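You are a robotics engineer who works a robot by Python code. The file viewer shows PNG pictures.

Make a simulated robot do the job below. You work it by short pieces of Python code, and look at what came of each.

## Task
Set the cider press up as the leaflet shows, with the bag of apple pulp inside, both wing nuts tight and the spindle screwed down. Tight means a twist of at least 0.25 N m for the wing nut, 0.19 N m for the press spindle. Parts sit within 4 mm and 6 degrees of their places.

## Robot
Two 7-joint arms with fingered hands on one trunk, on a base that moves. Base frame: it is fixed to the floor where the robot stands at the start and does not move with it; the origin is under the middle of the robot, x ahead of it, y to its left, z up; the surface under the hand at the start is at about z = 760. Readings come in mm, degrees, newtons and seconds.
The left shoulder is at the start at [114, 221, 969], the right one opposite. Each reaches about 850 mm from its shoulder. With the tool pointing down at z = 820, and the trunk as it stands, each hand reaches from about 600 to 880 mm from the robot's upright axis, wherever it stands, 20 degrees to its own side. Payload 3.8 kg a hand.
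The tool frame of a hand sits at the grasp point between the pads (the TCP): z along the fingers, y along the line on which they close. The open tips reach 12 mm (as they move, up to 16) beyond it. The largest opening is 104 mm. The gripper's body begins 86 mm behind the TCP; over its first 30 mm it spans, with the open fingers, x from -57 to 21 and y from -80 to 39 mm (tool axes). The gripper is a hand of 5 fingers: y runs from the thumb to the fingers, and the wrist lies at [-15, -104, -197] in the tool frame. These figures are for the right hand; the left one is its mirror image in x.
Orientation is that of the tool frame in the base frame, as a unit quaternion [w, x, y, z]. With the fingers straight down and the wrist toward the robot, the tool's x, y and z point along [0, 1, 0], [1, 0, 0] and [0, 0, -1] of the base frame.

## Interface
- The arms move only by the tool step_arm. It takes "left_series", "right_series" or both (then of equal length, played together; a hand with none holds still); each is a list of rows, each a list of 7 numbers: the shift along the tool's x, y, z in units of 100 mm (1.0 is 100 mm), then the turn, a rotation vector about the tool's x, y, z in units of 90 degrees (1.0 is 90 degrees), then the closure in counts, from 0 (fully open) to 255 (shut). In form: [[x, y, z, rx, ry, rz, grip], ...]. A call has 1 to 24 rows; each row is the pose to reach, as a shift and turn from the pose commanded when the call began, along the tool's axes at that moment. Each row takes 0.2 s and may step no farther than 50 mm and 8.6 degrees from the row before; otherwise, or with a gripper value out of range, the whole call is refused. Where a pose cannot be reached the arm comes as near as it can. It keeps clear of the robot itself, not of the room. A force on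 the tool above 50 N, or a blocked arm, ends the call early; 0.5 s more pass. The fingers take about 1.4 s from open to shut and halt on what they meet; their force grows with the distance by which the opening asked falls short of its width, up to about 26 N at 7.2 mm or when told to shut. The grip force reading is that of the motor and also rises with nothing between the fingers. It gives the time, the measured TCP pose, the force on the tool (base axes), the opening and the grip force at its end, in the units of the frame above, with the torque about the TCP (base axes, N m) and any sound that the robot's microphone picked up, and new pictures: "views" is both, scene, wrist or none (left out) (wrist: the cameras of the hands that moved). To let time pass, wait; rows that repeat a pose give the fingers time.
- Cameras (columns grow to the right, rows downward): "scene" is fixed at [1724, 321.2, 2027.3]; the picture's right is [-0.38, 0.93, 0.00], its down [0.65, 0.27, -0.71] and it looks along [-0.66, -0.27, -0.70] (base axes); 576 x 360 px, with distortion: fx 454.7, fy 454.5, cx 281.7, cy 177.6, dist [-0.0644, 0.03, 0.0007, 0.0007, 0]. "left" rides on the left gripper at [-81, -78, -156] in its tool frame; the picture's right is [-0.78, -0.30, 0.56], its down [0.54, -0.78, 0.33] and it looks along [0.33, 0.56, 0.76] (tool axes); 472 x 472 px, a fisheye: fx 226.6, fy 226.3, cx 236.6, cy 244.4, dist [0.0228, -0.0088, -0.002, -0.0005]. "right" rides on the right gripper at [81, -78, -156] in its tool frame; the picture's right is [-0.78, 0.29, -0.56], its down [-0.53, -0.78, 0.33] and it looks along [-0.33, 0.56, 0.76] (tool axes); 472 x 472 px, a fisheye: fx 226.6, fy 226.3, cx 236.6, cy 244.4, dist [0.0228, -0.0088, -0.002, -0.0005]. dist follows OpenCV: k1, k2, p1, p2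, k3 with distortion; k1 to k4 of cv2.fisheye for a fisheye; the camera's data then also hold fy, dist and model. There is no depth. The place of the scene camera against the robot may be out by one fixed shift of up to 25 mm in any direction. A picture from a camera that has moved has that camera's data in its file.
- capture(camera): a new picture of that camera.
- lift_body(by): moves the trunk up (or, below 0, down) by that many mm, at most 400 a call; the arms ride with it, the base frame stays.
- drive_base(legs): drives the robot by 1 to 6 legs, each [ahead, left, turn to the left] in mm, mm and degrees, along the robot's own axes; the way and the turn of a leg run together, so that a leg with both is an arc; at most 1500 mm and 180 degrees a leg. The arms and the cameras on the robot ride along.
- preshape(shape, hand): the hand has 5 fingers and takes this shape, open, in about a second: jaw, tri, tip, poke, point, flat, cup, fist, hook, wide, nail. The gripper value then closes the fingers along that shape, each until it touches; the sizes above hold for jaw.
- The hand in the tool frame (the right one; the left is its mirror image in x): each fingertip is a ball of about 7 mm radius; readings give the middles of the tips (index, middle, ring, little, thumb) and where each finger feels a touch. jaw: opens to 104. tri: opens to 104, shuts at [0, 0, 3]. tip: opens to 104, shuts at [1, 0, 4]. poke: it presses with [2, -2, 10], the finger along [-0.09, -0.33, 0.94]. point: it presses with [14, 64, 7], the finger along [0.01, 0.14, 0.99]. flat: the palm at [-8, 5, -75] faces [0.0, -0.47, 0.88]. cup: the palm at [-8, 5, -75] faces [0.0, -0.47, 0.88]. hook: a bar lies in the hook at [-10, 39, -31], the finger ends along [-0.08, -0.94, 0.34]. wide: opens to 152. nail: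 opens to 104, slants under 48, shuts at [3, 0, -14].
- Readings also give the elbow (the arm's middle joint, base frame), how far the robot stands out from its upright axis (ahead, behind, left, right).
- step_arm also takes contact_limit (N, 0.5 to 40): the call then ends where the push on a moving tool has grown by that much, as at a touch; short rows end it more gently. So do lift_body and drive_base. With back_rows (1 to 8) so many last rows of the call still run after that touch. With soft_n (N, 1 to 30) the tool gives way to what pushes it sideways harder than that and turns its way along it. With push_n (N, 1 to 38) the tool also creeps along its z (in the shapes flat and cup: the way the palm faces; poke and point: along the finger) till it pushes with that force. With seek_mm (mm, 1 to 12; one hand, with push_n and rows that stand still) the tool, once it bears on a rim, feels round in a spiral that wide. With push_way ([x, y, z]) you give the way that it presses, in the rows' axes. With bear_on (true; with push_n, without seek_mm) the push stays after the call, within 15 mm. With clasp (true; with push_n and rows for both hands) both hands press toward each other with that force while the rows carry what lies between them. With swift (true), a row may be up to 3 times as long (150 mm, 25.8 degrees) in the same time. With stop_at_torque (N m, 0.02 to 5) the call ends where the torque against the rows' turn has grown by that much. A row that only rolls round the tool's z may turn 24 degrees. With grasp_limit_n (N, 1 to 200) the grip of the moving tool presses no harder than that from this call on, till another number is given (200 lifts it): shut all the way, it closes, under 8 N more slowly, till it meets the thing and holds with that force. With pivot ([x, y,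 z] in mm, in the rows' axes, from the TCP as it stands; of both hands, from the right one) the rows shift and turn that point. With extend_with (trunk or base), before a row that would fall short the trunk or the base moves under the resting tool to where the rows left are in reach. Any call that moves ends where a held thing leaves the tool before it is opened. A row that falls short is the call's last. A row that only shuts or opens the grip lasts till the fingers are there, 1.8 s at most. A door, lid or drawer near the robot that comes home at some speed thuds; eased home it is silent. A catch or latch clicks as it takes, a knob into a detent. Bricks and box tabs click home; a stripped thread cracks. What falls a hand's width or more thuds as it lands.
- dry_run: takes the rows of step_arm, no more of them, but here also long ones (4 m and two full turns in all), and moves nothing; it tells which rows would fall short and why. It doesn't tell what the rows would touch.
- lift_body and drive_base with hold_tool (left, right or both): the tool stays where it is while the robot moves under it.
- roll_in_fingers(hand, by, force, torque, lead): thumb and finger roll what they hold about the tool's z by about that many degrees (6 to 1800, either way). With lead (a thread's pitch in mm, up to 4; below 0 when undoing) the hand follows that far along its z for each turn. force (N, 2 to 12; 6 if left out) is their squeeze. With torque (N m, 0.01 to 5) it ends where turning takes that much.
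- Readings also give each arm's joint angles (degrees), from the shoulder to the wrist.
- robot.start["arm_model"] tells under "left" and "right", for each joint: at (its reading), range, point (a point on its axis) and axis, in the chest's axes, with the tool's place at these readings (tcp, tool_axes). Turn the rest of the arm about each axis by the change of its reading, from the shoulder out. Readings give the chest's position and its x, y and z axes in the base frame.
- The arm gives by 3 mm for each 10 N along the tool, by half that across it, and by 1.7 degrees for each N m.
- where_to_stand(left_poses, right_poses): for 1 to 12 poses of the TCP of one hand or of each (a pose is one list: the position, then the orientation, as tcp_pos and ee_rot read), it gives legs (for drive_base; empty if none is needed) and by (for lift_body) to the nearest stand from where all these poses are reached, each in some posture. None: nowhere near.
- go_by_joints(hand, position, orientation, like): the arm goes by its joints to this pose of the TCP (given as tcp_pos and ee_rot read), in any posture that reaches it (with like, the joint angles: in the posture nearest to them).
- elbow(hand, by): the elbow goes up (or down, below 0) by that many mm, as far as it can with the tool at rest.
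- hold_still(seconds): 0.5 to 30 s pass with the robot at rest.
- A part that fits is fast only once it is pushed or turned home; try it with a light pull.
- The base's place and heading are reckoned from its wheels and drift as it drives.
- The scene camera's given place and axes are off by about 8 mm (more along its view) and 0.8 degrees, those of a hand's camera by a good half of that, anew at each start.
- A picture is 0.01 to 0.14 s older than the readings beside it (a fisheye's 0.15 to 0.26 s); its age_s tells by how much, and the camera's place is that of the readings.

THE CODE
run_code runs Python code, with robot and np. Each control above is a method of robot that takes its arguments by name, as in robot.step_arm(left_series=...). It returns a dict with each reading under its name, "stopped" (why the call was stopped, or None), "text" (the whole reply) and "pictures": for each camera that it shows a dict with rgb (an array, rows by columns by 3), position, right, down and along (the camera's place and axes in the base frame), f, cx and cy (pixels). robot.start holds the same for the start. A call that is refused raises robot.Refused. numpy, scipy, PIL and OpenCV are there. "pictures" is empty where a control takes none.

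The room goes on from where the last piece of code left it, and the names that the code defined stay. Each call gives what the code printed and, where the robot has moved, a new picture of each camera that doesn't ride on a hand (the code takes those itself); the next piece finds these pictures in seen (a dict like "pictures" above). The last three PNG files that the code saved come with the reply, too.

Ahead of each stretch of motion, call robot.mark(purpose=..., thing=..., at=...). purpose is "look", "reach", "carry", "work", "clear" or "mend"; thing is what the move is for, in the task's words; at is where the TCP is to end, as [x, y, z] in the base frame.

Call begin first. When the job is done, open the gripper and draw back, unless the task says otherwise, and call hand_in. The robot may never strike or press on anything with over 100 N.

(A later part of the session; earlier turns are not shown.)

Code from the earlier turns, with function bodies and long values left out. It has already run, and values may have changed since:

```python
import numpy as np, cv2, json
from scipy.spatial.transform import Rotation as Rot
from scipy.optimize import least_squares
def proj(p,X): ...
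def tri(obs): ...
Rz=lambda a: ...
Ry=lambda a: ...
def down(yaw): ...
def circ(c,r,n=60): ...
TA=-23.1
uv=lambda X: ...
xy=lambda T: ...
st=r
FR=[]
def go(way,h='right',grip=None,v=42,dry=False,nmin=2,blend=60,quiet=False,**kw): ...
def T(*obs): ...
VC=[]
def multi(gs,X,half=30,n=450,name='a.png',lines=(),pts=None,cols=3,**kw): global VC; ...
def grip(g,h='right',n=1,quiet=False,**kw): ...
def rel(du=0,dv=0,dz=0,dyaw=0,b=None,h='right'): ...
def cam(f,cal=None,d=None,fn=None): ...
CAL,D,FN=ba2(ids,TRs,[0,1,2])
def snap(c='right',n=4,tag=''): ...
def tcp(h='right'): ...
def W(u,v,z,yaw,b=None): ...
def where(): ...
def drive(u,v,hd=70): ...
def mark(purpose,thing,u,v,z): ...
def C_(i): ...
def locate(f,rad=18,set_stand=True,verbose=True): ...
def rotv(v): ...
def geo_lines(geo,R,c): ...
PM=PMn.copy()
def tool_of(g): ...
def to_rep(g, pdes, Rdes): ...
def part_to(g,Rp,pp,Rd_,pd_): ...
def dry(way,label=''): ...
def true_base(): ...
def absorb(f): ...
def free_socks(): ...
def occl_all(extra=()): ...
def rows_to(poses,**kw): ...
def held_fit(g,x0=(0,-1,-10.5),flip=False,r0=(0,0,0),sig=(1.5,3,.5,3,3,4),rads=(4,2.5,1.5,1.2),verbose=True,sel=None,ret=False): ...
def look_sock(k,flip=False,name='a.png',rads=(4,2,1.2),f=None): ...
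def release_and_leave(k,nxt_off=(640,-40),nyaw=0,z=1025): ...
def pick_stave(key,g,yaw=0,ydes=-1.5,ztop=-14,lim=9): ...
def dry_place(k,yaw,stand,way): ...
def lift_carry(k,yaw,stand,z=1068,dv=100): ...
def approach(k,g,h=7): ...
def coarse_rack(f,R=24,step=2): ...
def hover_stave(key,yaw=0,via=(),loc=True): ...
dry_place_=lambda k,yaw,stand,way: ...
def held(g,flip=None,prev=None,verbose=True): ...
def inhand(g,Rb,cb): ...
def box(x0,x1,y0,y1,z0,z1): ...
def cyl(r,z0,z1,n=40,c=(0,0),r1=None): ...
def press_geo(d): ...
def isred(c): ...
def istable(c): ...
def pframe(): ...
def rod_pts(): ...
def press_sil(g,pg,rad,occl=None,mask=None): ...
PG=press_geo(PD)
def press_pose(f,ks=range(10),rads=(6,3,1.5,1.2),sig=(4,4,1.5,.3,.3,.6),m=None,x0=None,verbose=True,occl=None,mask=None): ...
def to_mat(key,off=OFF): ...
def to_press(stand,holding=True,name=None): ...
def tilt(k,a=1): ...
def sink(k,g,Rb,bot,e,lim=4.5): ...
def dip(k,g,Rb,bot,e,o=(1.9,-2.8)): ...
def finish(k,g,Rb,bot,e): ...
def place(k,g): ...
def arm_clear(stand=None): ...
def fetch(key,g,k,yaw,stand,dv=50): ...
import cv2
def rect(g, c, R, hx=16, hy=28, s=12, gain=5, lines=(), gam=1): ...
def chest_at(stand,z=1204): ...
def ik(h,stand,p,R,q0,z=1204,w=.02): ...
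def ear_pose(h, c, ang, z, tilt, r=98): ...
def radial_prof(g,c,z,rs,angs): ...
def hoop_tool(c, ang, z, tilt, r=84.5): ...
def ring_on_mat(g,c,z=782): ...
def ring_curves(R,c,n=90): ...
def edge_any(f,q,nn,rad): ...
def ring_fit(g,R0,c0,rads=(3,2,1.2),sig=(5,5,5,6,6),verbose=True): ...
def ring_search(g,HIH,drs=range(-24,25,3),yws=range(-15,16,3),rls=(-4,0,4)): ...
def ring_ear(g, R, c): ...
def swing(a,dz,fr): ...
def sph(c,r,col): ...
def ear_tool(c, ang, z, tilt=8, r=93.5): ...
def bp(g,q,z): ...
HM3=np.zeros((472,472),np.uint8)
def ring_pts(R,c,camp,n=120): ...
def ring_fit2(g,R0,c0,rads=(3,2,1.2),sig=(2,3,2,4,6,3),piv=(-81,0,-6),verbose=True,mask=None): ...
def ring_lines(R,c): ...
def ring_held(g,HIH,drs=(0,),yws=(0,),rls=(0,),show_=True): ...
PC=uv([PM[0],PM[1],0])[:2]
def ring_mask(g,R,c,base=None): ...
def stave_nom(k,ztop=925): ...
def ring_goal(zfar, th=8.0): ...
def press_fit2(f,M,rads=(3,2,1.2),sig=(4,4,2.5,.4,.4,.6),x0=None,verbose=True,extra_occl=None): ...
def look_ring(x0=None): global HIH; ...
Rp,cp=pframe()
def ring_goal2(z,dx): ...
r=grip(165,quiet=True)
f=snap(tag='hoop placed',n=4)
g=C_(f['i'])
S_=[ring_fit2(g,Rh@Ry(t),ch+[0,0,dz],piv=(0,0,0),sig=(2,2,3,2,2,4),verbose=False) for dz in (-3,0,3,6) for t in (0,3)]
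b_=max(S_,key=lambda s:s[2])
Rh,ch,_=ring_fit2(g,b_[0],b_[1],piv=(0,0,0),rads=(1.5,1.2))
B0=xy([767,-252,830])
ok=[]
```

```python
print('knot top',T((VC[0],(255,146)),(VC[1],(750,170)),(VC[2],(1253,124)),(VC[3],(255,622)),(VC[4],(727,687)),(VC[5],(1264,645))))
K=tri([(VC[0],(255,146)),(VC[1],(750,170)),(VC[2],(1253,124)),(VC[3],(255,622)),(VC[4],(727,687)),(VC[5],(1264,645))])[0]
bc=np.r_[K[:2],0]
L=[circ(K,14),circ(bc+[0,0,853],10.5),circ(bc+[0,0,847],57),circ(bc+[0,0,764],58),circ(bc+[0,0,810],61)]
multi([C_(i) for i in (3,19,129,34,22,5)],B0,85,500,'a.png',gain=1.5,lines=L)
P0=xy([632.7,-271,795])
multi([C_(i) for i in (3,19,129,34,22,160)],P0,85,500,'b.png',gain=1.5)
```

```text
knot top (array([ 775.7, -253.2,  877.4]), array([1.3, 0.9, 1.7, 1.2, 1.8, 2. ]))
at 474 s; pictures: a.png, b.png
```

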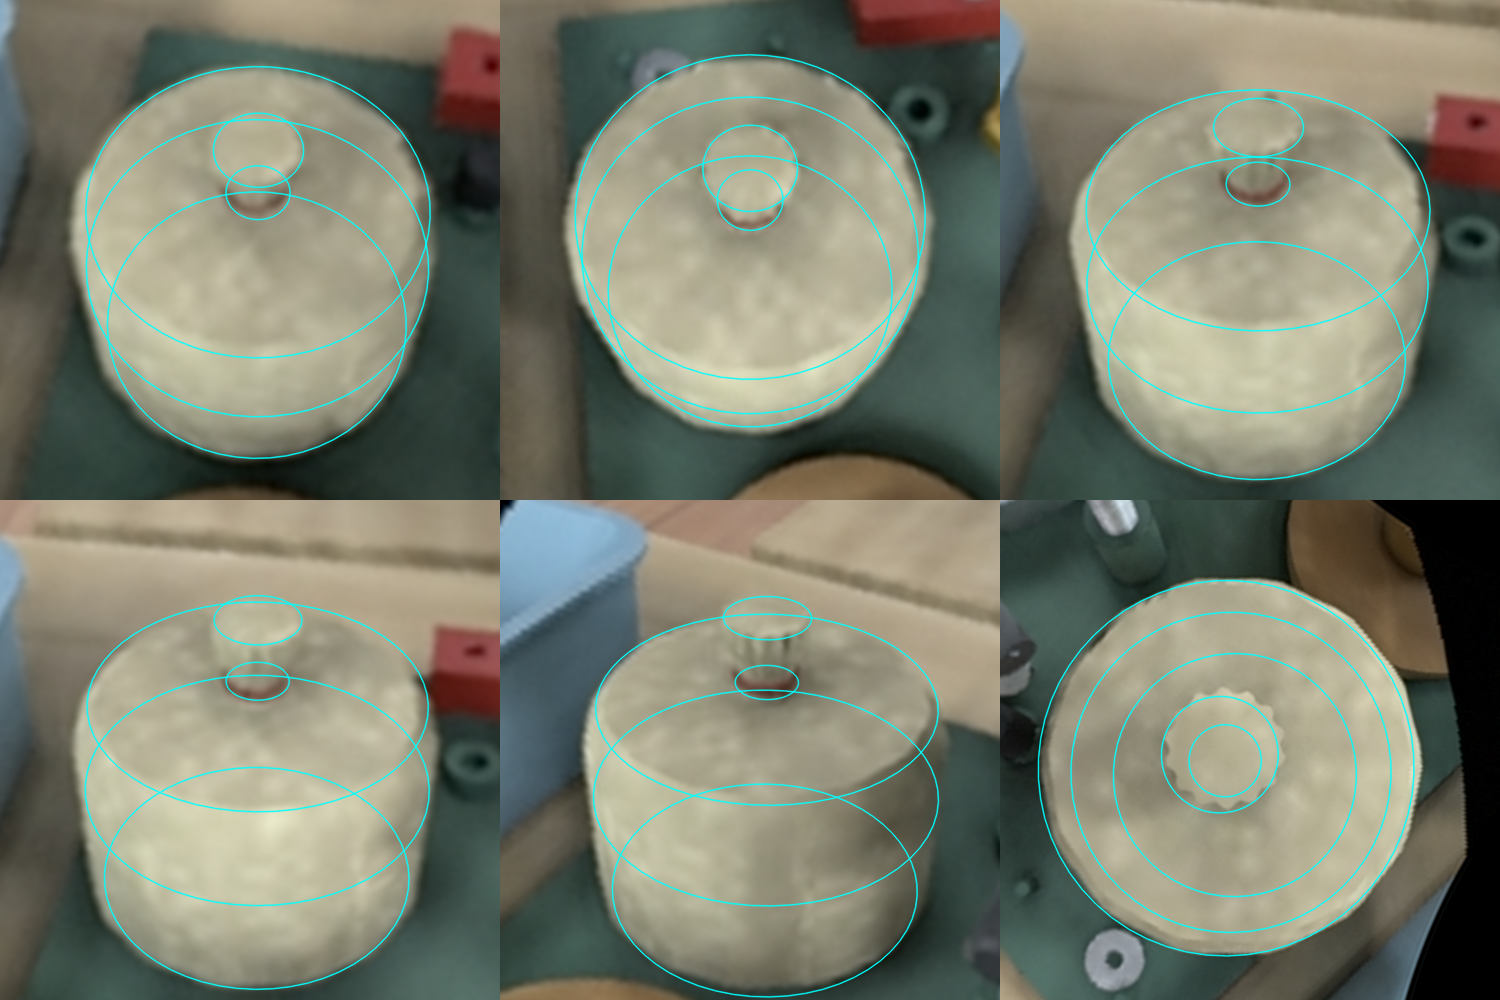

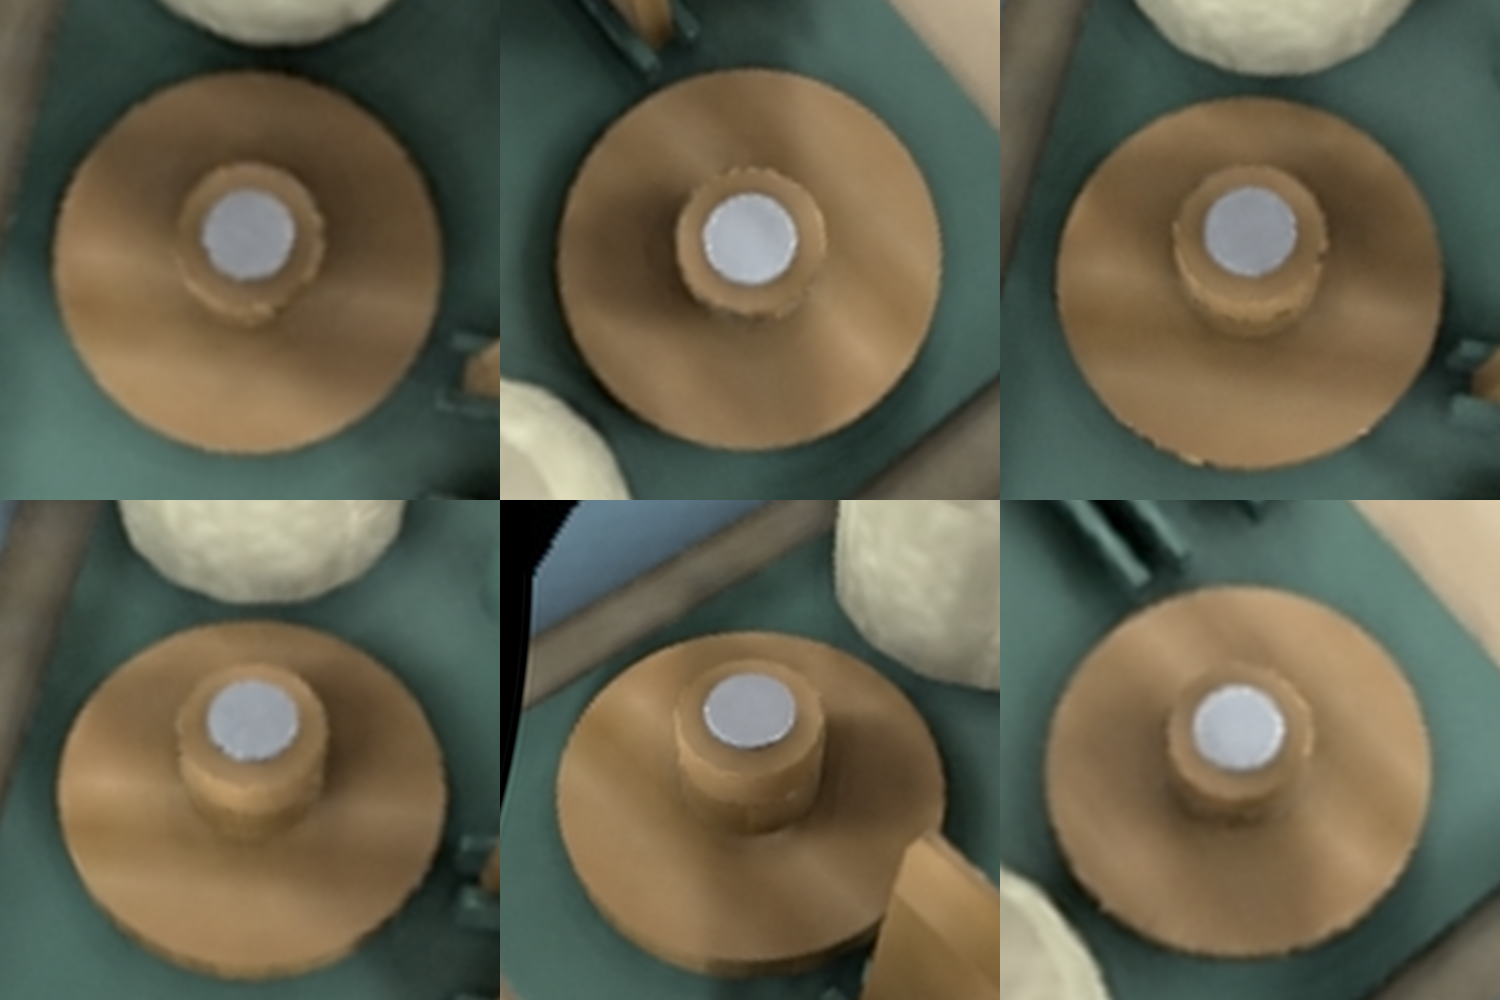

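```python
BK=np.array([775.5,-252.8]); S=(0,-350); b=true_base(); t=BK-S+b[:2]; w=where()
way=[rel(dz=1012-w[2],b=20),W(*t,1025,-10)]
dry(way+[W(*t,865,-10)])
mark('clear','hoop',*t,1025)
go(way,grip=145,quiet=True); print(st['stopped'],st['right_joint angles'],st['right_opening']); arm_clear()
mark('reach','bag of apple pulp',*BK,866)
drive(*S); f=snap(tag='mat bag',n=4); locate(f,rad=25); g=C_(f['i']); print(where(),true_base())
def bag_lines(c,R=np.eye(3)): return [l@R.T+c for l in (circ([0,0,0],14),circ([0,0,-22],10.5),circ([0,0,-28],57),circ([0,0,-45],63.5),circ([0,0,-112],59))]
multi([g],xy([*BK,830]),170,900,'a.png',gain=1.6,lines=bag_lines(xy([*BK,877])))
```

```text
6 every row is in reach
None [-15.2, 67.2, 46.0, 90.6, 35.3, -93.1, 56.1] 42.5
elbow [ 393.  235. 1108.] to leaflet 181 lowest over table 1114
t 479.7 stop None | uv [ 822.2 -159.6 1024.7] yaw -3.5 zaxis [ 0.  0. -1.] F [-0.4, -0.9, 0.0] T [0.0, -0.01, -0.02] open 42.5 gf 0.0
   q [-14.8, 68.6, 44.7, 92.5, 35.5, -95.0, 58.3] elbow [ 554. -429. 1106.] base [-79.5, -335.7, 53.7] chestz 1197.2
base [  58.58 -339.97   76.8 ] sid 25
frame 166 inl 219 near 4 med 0.41 drift [-86.5  -78.3   -7.78] fn [ 0.    0.01  0.58  0.01 -0.02 -0.  ]
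[ 775.12 -263.35 1023.58  -11.15] [  -7.64 -340.98   69.02]
at 480 s; pictures: scene, a.png
```

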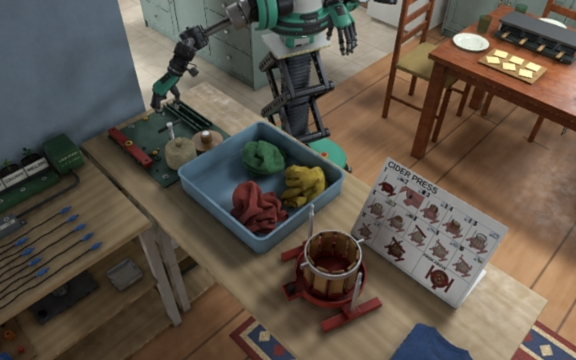

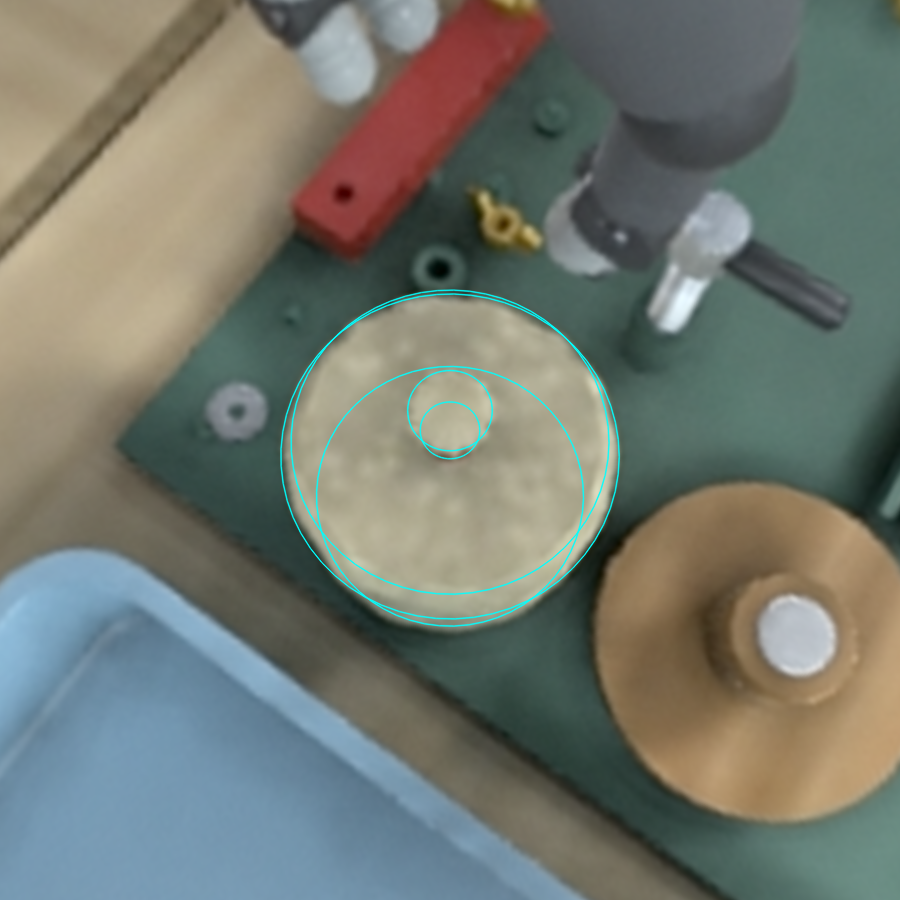

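```python
def grasp_pose(c,z,yaw,y=-1.5): R=down(TA+yaw); return xy([c[0],c[1],z])-R@[0,y,0],R
go([to_rep(g,*grasp_pose(BK,903,-10))],v=34,quiet=True); print(st['stopped'],st['right_joint angles'])
f=snap(tag='bag hover',n=4); FN[f['i']]=FN[g['i']].copy(); g=C_(f['i']); tp,tR=tool_of(g); print(uv(tp))
multi([g],xy([*BK,850]),85,900,'a.png',gain=1.6,lines=bag_lines(xy([*BK,877])),pts=[tp+tR@np.array(t) for t in st['right_fingertips']])
```

```text
None [-15.3, 63.5, 31.2, 88.7, 31.5, -80.9, 65.0]
[ 777.17 -251.62  903.6 ]
at 482 s; pictures: scene, a.png
```

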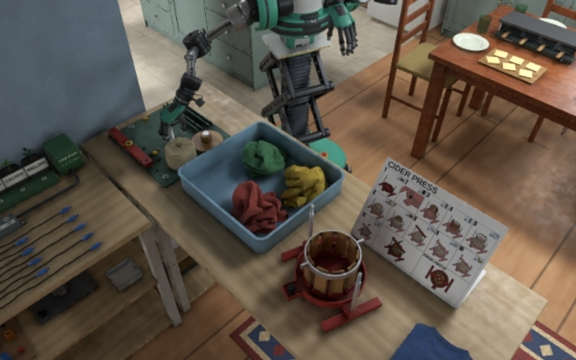

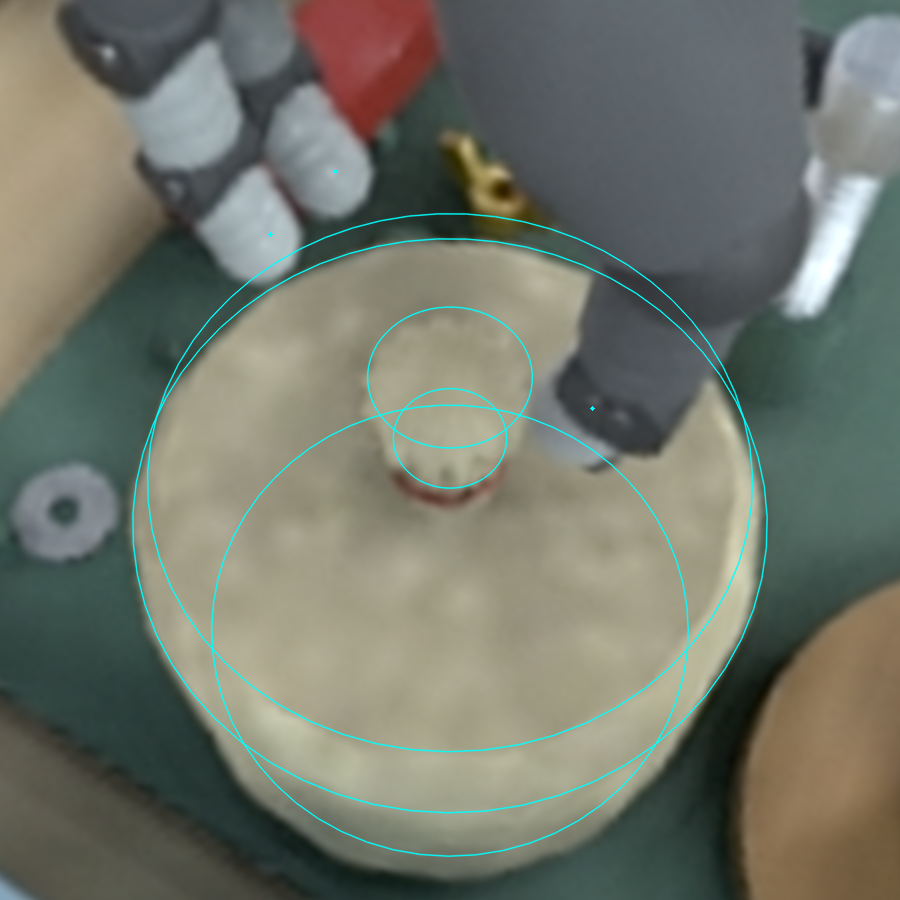

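```python
kk=uv(bp(VC[0],(447,392),876)); k2=uv(bp(VC[0],(447,456),853)); print(kk,k2); bk=(kk[:2]+k2[:2])/2
rows_to([to_rep(g,*grasp_pose(bk,z,-10)) for z in (897,888,879,872,868,866)],contact_limit=3); print(st.get('right_touch'))
grip(255,grasp_limit_n=20)
f=snap(tag='bag gripped',n=3); FN[f['i']]=FN[g['i']].copy(); g=C_(f['i']); tp,tR=tool_of(g); print(uv(tp))
multi([g],xy([*bk,850]),85,900,'a.png',gain=1.6,lines=bag_lines(xy([*bk,876])),pts=[tp+tR@np.array(t) for t in st['right_fingertips']])
```

```text
[ 774.42 -250.19  876.  ] [ 774.37 -250.02  853.  ]
    None F [0.3, -0.7, 0.1] z 867.9 []
None
t 485.8 stop None | uv [ 819.6 -144.5  867.6] yaw -2.1 zaxis [ 0.  0. -1.] F [-2.5, 1.8, -1.3] T [-0.04, -0.07, 0.02] open 9.0 gf 18.4
   q [-14.8, 61.0, 27.2, 87.4, 28.8, -76.5, 66.9] elbow [ 534. -436. 1062.] base [-79.5, -335.3, 53.7] chestz 1197.8
   >> right_touch: [[5.8, 6.3, 1.8], [-6.3, 5.4, 2.8], -, -, [-0.8, -12.9, -3.2]]
   >> right joints allow a turn about the tool's z of: [90.0, -110.0]
   tips [8.6, 8.6, 3.8] [-8.9, 8.6, 3.7] [0.2, -16.0, 2.6]
[ 774.09 -250.61  867.67]
at 486 s; pictures: scene, a.png
```

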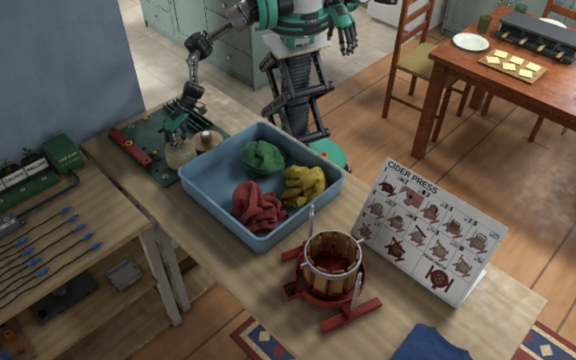

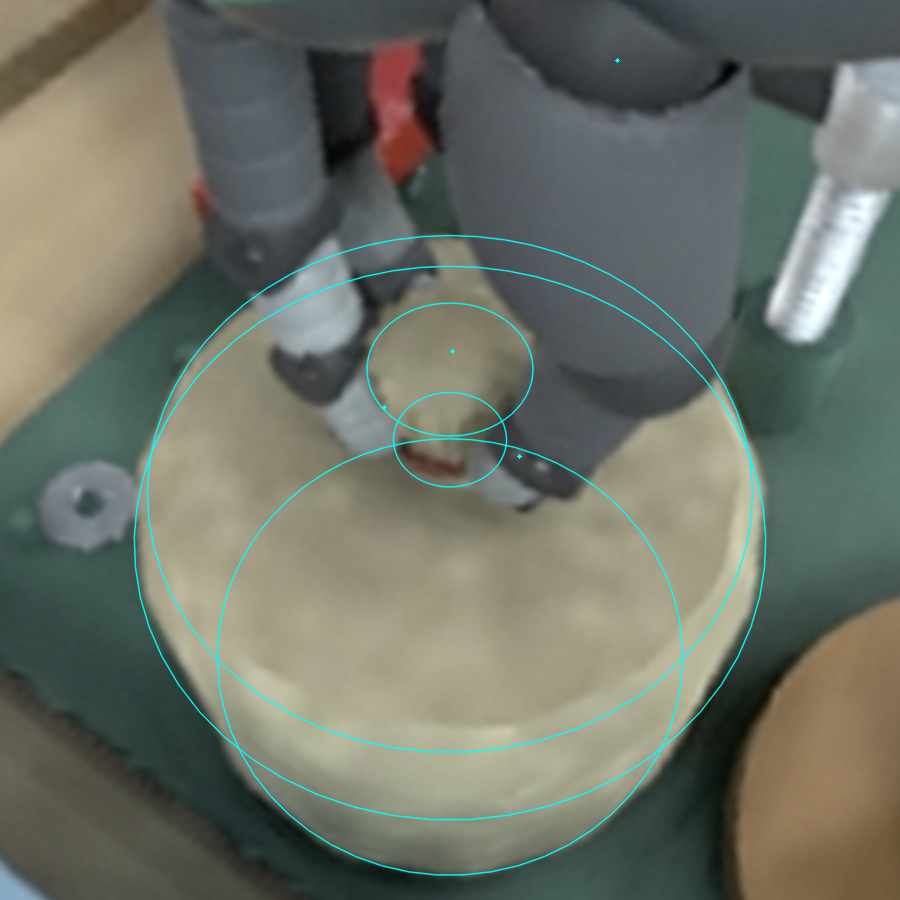

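```python
G_BAG0=g; mark('carry','bag of apple pulp',*PC,900)
S=(0,410); b=true_base(); t=PC-S+b[:2]
way=[rel(dz=90,b=30),W(*t,1112,-10)]; dry(way+[W(*t,895,-10)])
go(way,v=27,quiet=True); print(st['stopped'],st['right_force'],st['right_ft_torque'],st.get('right_touch'),st['right_joint angles']); arm_clear(S)
f=snap(tag='bag lifted',n=3); FN[f['i']]=FN[g['i']].copy(); g=C_(f['i']); tp,tR=tool_of(g); tp0,tR0=tool_of(G_BAG0); print(uv(tp))
kb=tR0.T@(xy([*bk,876])-tp0); print(kb)
multi([g],tp+[0,0,-20],85,900,'a.png',gain=1.6,lines=bag_lines(tp+tR@kb))
```

```text
9 every row is in reach
None [0.0, -0.5, -8.6] [-0.02, -0.04, -0.02] [[6.0, 7.8, -0.9], [-8.5, 5.8, 3.3], None, None, [-1.2, -11.7, -2.0]] [-5.9, 82.1, 38.3, 88.9, 45.3, -101.1, 60.8]
elbow [ 501.  281. 1168.] to leaflet 203 lowest over table 1168
[ 763.63 -224.86 1111.  ]
[ 0.56  0.26 -8.32]
at 488 s; pictures: scene, a.png
```

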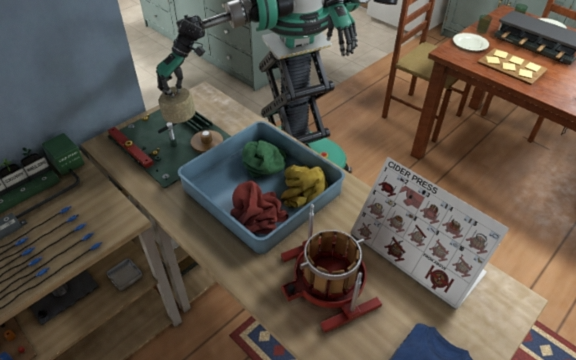

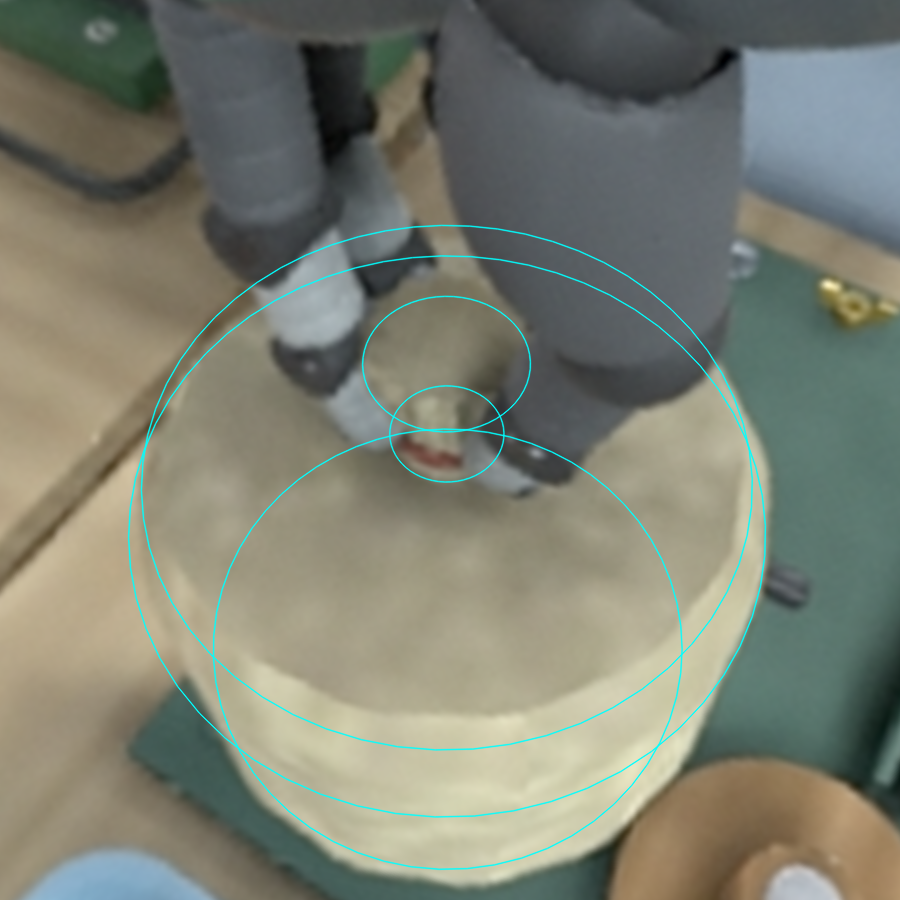

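```python
drive(*S); f=snap(tag='press bag',n=4); g=cam(f); tp,tR=tool_of(g)
def hull_mask(g,X,M=None,er=5):
    M=(1-HM3).astype(np.uint8) if M is None else M.copy(); cv2.fillConvexPoly(M,cv2.convexHull(np.round(proj(g,X)).astype(np.int32)),0)
    yy,xx=np.mgrid[:472,:472]; M[np.hypot(xx-236.6,yy-244.4)>228]=0; return cv2.erode(M,np.ones((er,er),np.uint8))
HOOP=(Rz(PM[2]+.4),np.array([PM[0],PM[1],914.]))
M=hull_mask(g,np.vstack(bag_lines(tp+tR@kb)),er=11)
multi([g],np.r_[PM[:2],880],190,1000,'a.png',gain=2,lines=ring_lines(*HOOP)+geo_lines(PG[1:4],*pframe()))
```

```text
t 494.7 stop None | uv [ 705.   647.2 1116.5] yaw -0.6 zaxis [-0.01  0.   -1.  ] F [0.0, 0.2, -8.3] T [-0.04, -0.04, -0.01] open 6.5 gf 19.6
   q [-5.8, 82.3, 38.1, 88.6, 45.5, -100.9, 60.3] elbow [ 477.  360. 1167.] base [127.0, 388.4, 55.3] chestz 1202.1
   >> right_touch: [[5.9, 7.1, 0.4], [-6.2, 6.6, 4.3], -, -, [-1.0, -11.3, -0.2]]
base [-35.57 407.09  78.4 ] sid 26
at 495 s; pictures: scene, a.png
```

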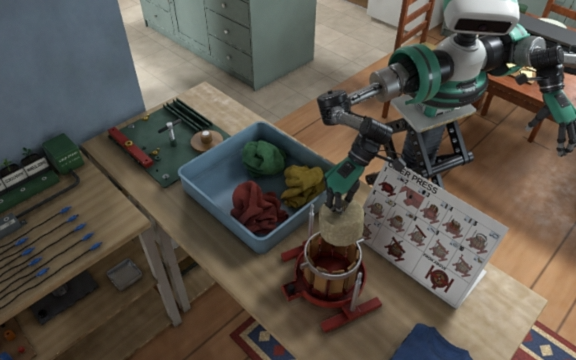

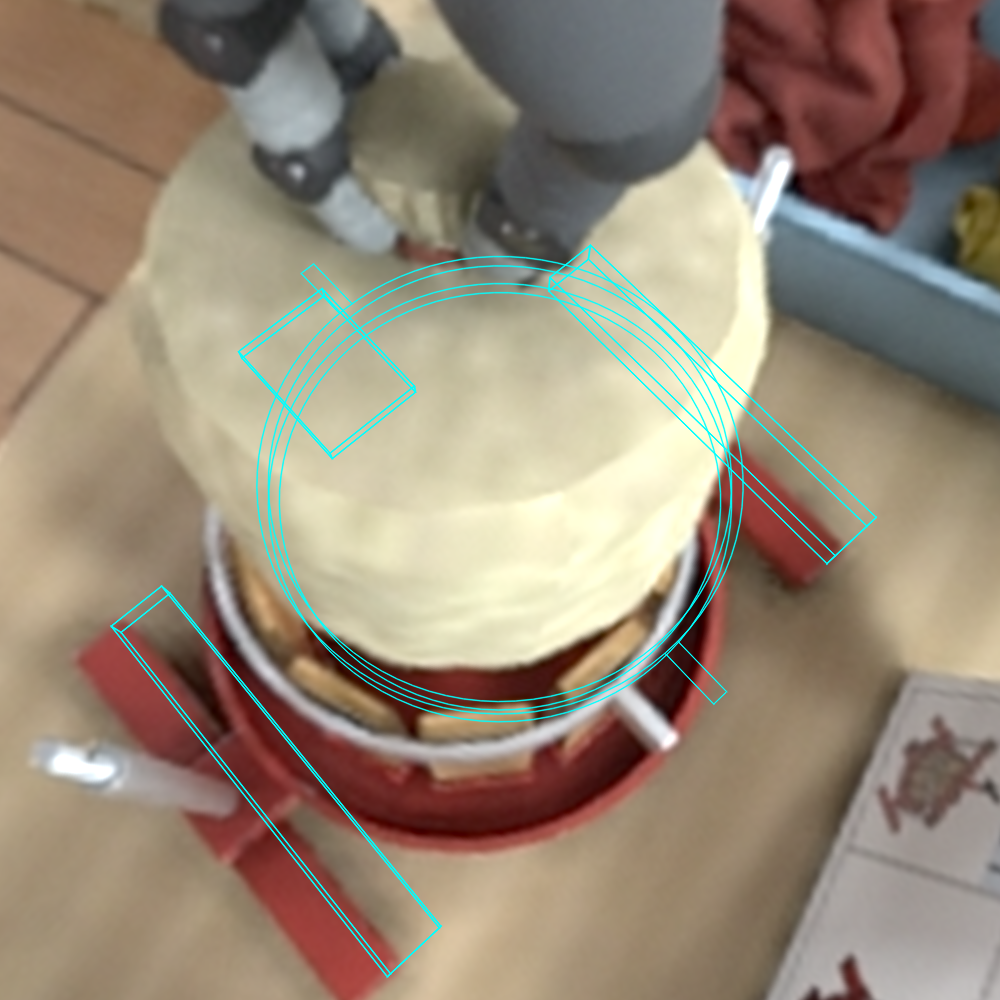

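```python
FN[f['i']],_=press_pose(f,ks=[],rads=(16,4,3,1.5,1.2),sig=(25,25,1.5,.2,.2,1.5),occl=occl_all(),mask=M); absorb(f); g=C_(f['i']); print(where(),true_base())
PROF=np.array([(-28,56),(-34,60),(-42,62.5),(-60,63),(-80,63),(-98,62.5),(-107,61),(-113,57)],float)
def bag_sil(g,R,c,dirs):
    a=np.linspace(0,2*np.pi,90); X=np.vstack([np.c_[r*np.cos(a),r*np.sin(a),0*a+z] for z,r in PROF]); q=proj(g,X@R.T+c); j=(q@dirs.T).argmax(0); return X[j],q[j]
def bag_meas(g,R,c,dirs,rad):
    L,q0=bag_sil(g,R,c,dirs); q,sc=edge_any(FR[g['i']],q0,dirs,rad); qi=np.clip(q0.round().astype(int),0,471); return L,q0,q,(sc>5)&(HM3[qi[:,1],qi[:,0]]==0)
an=np.radians(np.arange(0,360,3)); dirs=np.c_[np.cos(an),np.sin(an)]
L0,q00,q0e,ok0=bag_meas(G_BAG0,np.eye(3),xy([*bk,876]),dirs,5); from scipy.ndimage import median_filter
off=median_filter(((q0e-q00)*dirs).sum(1),7,mode='wrap'); print(off[ok0].round(1))
def bag_fit(g,R0,c0):
    x=np.zeros(6); sig=np.array([1,1,2,5,5,.1]); piv=np.array([0,0,-14.])
    def unp(x): R=R0@rotv(x[3:]); return R,c0+R0@(x[:3]+piv)-R@piv
    for rad in (7,4,2,1.5):
        R,c=unp(x); L,q0=bag_sil(g,R,c,dirs); q,sc=edge_any(FR[g['i']],q0+dirs*off[:,None],dirs,rad); ok=ok0&(sc>5)
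        def fun(x):
            R,c=unp(x); r=(((proj(g,L[ok]@R.T+c)-q[ok])*dirs[ok]).sum(1)+off[ok])/max(.5,rad/4); return np.r_[np.sign(r)*np.sqrt(2*np.log1p(r*r/2)),2*x/sig]
        sol=least_squares(fun,x); x=sol.x
    R,c=unp(x); print('bag fit',x.round(2),'n',ok.sum(),'med',round(float(np.median(np.abs(sol.fun[:-6])))*.5,2),'axis',uv(R[:,2]).round(3)); return R,c,q[ok]
tp,tR=tool_of(g); Rb,cb,q=bag_fit(g,tR@tR0.T,tp+tR@kb); BIH=(tR.T@Rb,tR.T@(cb-tp)); print('bottom',uv(cb+Rb@[0,0,-114]),'mid',uv(cb+Rb@[0,0,-70]))
multi([g],np.r_[PM[:2],900],170,1000,'a.png',gain=2,lines=ring_lines(*HOOP)+geo_lines(PG[1:4],*pframe())+bag_lines(cb,Rb))
```

```text
frame 170 fn [-11.18 -16.69   0.17  -0.16   0.08  -0.05] n 153 0 med 0.11
[ 760.05  531.05 1115.5    -8.23] [ -6.43 393.5   70.58]
[-0.5 -0.5 -0.5 -0.4 -0.4 -0.4 -0.4 -0.4 -0.9 -0.9 -0.9 -0.9 -0.8 -0.8 -0.8 -0.8 -1.1 -1.1 -1.1 -1.3 -1.5 -1.5 -1.5 -1.5 -1.5 -1.5 -1.5 -1.1 -1.1 -1.1 -1.1
 -1.5 -1.5 -1.5 -1.5 -1.1 -1.1 -1.1 -1.1 -1.2 -1.2 -1.3 -1.3 -1.3 -1.3 -1.1 -1.1 -1.1 -1.1 -1.2 -1.2 -1.2 -1.2 -0.9 -0.9 -0.9 -0.9 -1.4 -1.4 -1.4 -1.4 -1.
 -1.  -0.8 -0.8 -0.8 -0.7 -0.7 -0.7 -0.7 -0.4 -0.4 -0.4 -0.4 -0.4 -0.4 -0.4 -0.4 -0.  -0.   0.1  0.1  0.1]
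bag fit [-0.32 -0.36 -0.01  3.61  0.68 -0.  ] n 76 med 0.24 axis [ 0.05 -0.05  1.  ]
bottom [ 755.04  535.88 1010.49] mid [ 757.24  533.57 1054.37]
at 495 s; pictures: a.png
```

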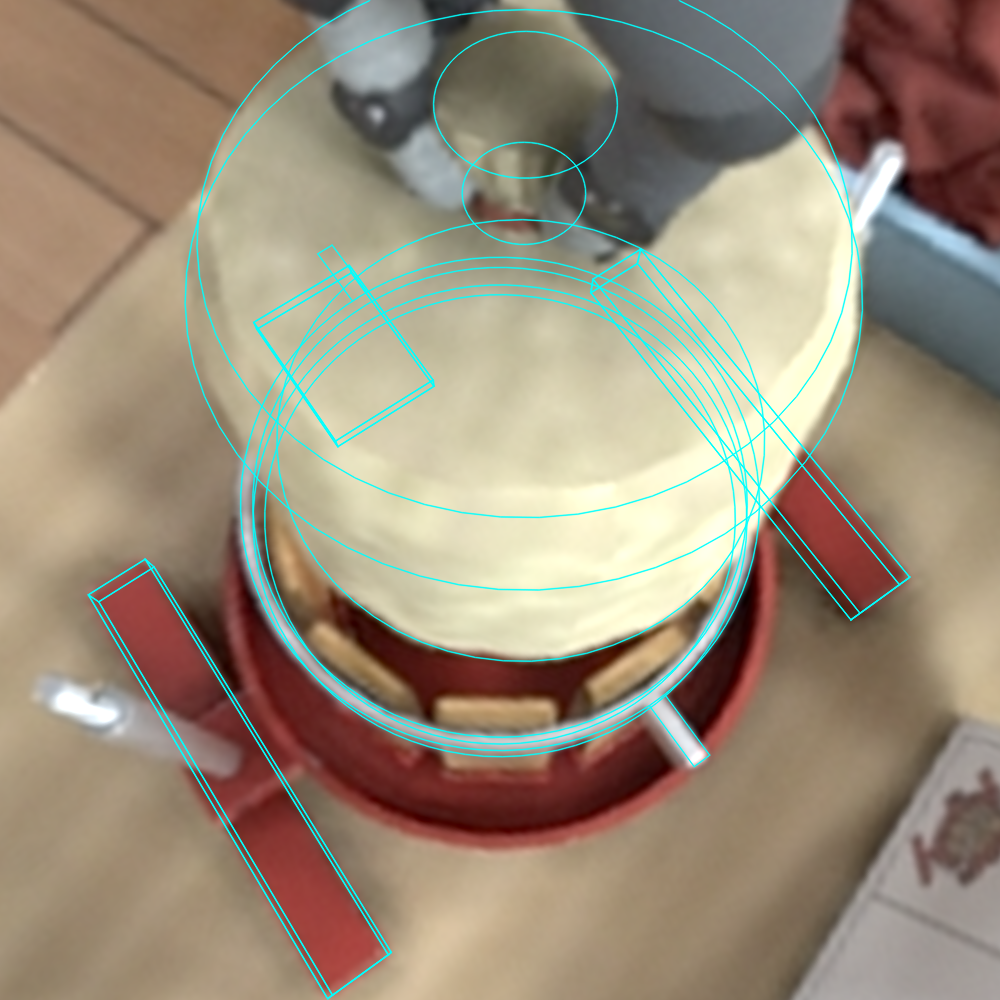

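```python
def upright(R):
    v=np.cross(R[:,2],[0,0,1]); return Rot.from_rotvec(v/np.linalg.norm(v)*np.arccos(R[2,2])).as_matrix()@R
def bag_to(g,Rb,cb,zb,d=(0,0)): return part_to(g,Rb,cb+Rb@[0,0,-114],upright(Rb),np.array([PM[0]+d[0],PM[1]+d[1],zb]))
go([bag_to(g,Rb,cb,990)+(12,),bag_to(g,Rb,cb,934)],v=20,quiet=True); print(st['stopped'],st['right_force'],st['right_ft_torque'])
def look_bag(x0=None):
    global BIH
    f=snap(tag='bag over',n=4); g=cam(f); tp,tR=tool_of(g); Rb,cb,q=bag_fit(g,tR@BIH[0],tp+tR@BIH[1]); BIH=(tR.T@Rb,tR.T@(cb-tp))
    M=ring_mask(g,*HOOP,base=hull_mask(g,np.vstack(bag_lines(cb,Rb))))
    FN[f['i']]=press_fit2(f,M,rads=(4,3,2,1.2),x0=x0); g=C_(f['i']); tp,tR=tool_of(g); Rb,cb=tR@BIH[0],tp+tR@BIH[1]
    print('bottom',Rp.T@(cb+Rb@[0,0,-114]-cp),'top',Rp.T@(cb+Rb@[0,0,-30]-cp))
    multi([g],np.r_[PM[:2],900],150,1000,'a.png',gain=2,lines=ring_lines(*HOOP)[:2]+geo_lines(PG[1:3],*pframe())+bag_lines(cb,Rb)); return g,Rb,cb
g,Rb,cb=look_bag()
```

```text
None [0.0, 0.1, -7.9] [-0.01, -0.03, 0.03]
bag fit [0.27 0.11 0.07 2.31 0.05 0.  ] n 83 med 0.2 axis [ 0.02 -0.04  1.  ]
frame 171 fn [-1.79  1.74  1.71 -0.32 -0.18 -0.19] n 184 49 med 0.18
bottom [ -4.04   2.5  936.56] top [  -1.89    0.02 1020.49]
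at 497 s; pictures: scene, a.png
```

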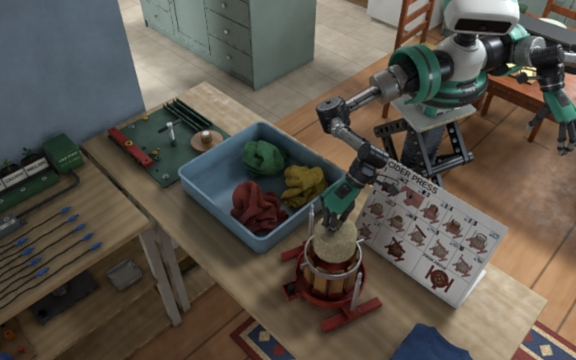

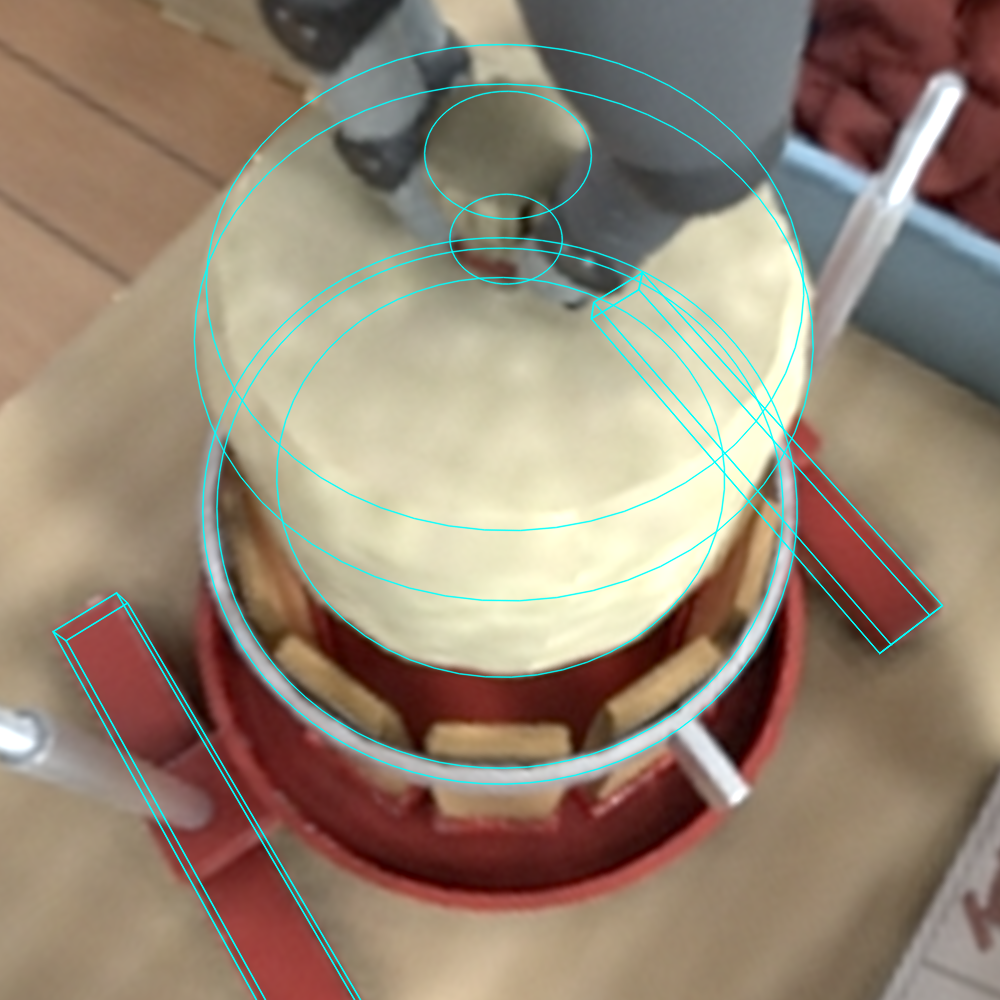

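```python
def bag_shift(g,Rb,cb,zb,fr=.85):
    p=cb+Rb@[0,0,-114*fr]; return part_to(g,Rb,p,Rb,np.array([PM[0],PM[1],zb+114*(1-fr)]))
go([bag_shift(g,Rb,cb,930)+(3,),bag_shift(g,Rb,cb,838)],v=14,quiet=True); print(st['stopped'],st['right_force'],st['right_ft_torque'])
f=snap(tag='bag in',n=4); g0=g; g=cam(f); tp,tR=tool_of(g); Rb,cb=tR@BIH[0],tp+tR@BIH[1]
M=ring_mask(g,*HOOP,base=hull_mask(g,np.vstack(bag_lines(cb,Rb)[:3])))
FN[f['i']]=press_fit2(f,M,rads=(4,3,2,1.2),x0=FN[g0['i']]); g=C_(f['i']); tp,tR=tool_of(g); Rb,cb=tR@BIH[0],tp+tR@BIH[1]
print('bottom',Rp.T@(cb+Rb@[0,0,-114]-cp),'top',Rp.T@(cb+Rb@[0,0,-30]-cp))
multi([g],np.r_[PM[:2],900],130,1000,'a.png',gain=2,lines=ring_lines(*HOOP)[:2]+geo_lines(PG[1:3],*pframe())+bag_lines(cb,Rb)[:3])
```

```text
None [-0.6, -0.7, -8.2] [-0.02, 0.0, -0.01]
frame 172 fn [-0.52 -0.41 -1.62 -0.48 -0.2  -0.  ] n 228 55 med 0.11
bottom [ -0.06   0.44 834.61] top [  2.18  -1.8  918.55]
at 499 s; pictures: scene, a.png
```

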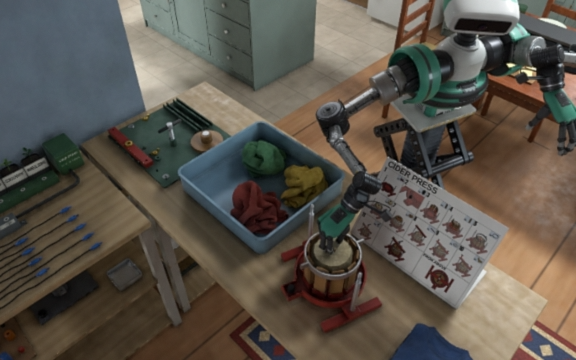

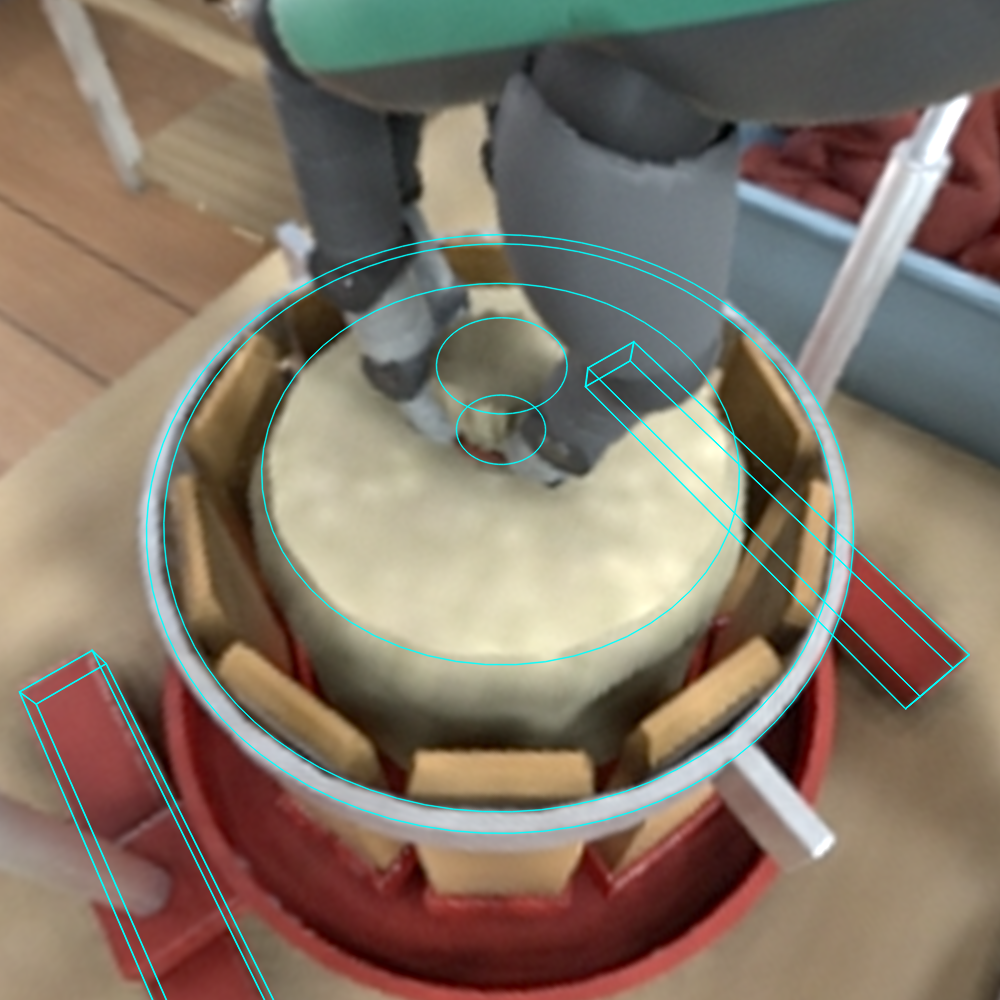

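```python
z0=tcp()[0][2]; zb=(cb+Rb@[0,0,-114])[2]
rows_to([bag_shift(g,Rb,cb,z,fr=.8) for z in (830,822,814,806,800,796,792,788)],contact_limit=7.5)
f=snap(tag='bag down',n=4); print('bottom z',zb-(z0-f['tp'][2]),st.get('right_touch'))
```

```text
None F [-0.6, -2.7, -0.5] z 896.9 []
bottom z 790.859995994992 [[8.7, 7.1, 1.0], [-4.6, 6.6, 7.7], None, None, [2.0, -11.3, 0.1]]
at 502 s; pictures: scene
```

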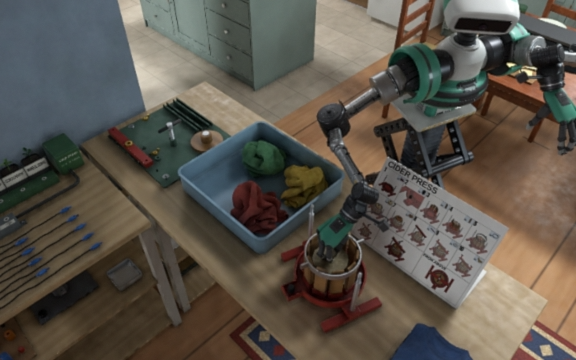

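```python
PL=np.array([632.7,-271.]); S=(-110,-350); b=true_base(); t=PL-S+b[:2]
mark('clear','bag of apple pulp',*t,1025)
grip(160,quiet=True); w=where()
go([rel(dz=60,b=20),W(w[0],w[1],1015,-10)],grip=105,quiet=True); print(st['stopped'],st['right_force'],st['right_opening'])
f=snap(tag='bag placed',n=4); g0=g; g=cam(f); M=ring_mask(g,*HOOP)
FN[f['i']]=press_fit2(f,M,rads=(4,3,2,1.2),x0=FN[g0['i']]); g=C_(f['i'])
Rh,ch,_=ring_fit2(g,*HOOP,piv=(0,0,0),sig=(2,2,3,2,2,4)); print('hoop',Rp.T@(ch-cp))
multi([g],np.r_[PM[:2],890],120,1000,'a.png',gain=2,lines=ring_lines(*HOOP)[:2]+bag_lines(np.r_[PM[:2],909])[:3])
```

```text
None [0.1, -0.6, -0.3] 58.7
frame 174 fn [-2.49  1.64 -3.67 -0.41 -0.44  0.03] n 206 73 med 0.17
ring fit [-0.18  0.57  0.78 -0.21 -0.59 -0.04] n 222 med 0.17 score 169.4 normal uv [-0.01  0.01  1.  ] c [768.9 525.9 914.8] ear yaw -18.9
hoop [ -0.19   0.57 914.78]
at 506 s; pictures: scene, a.png
```

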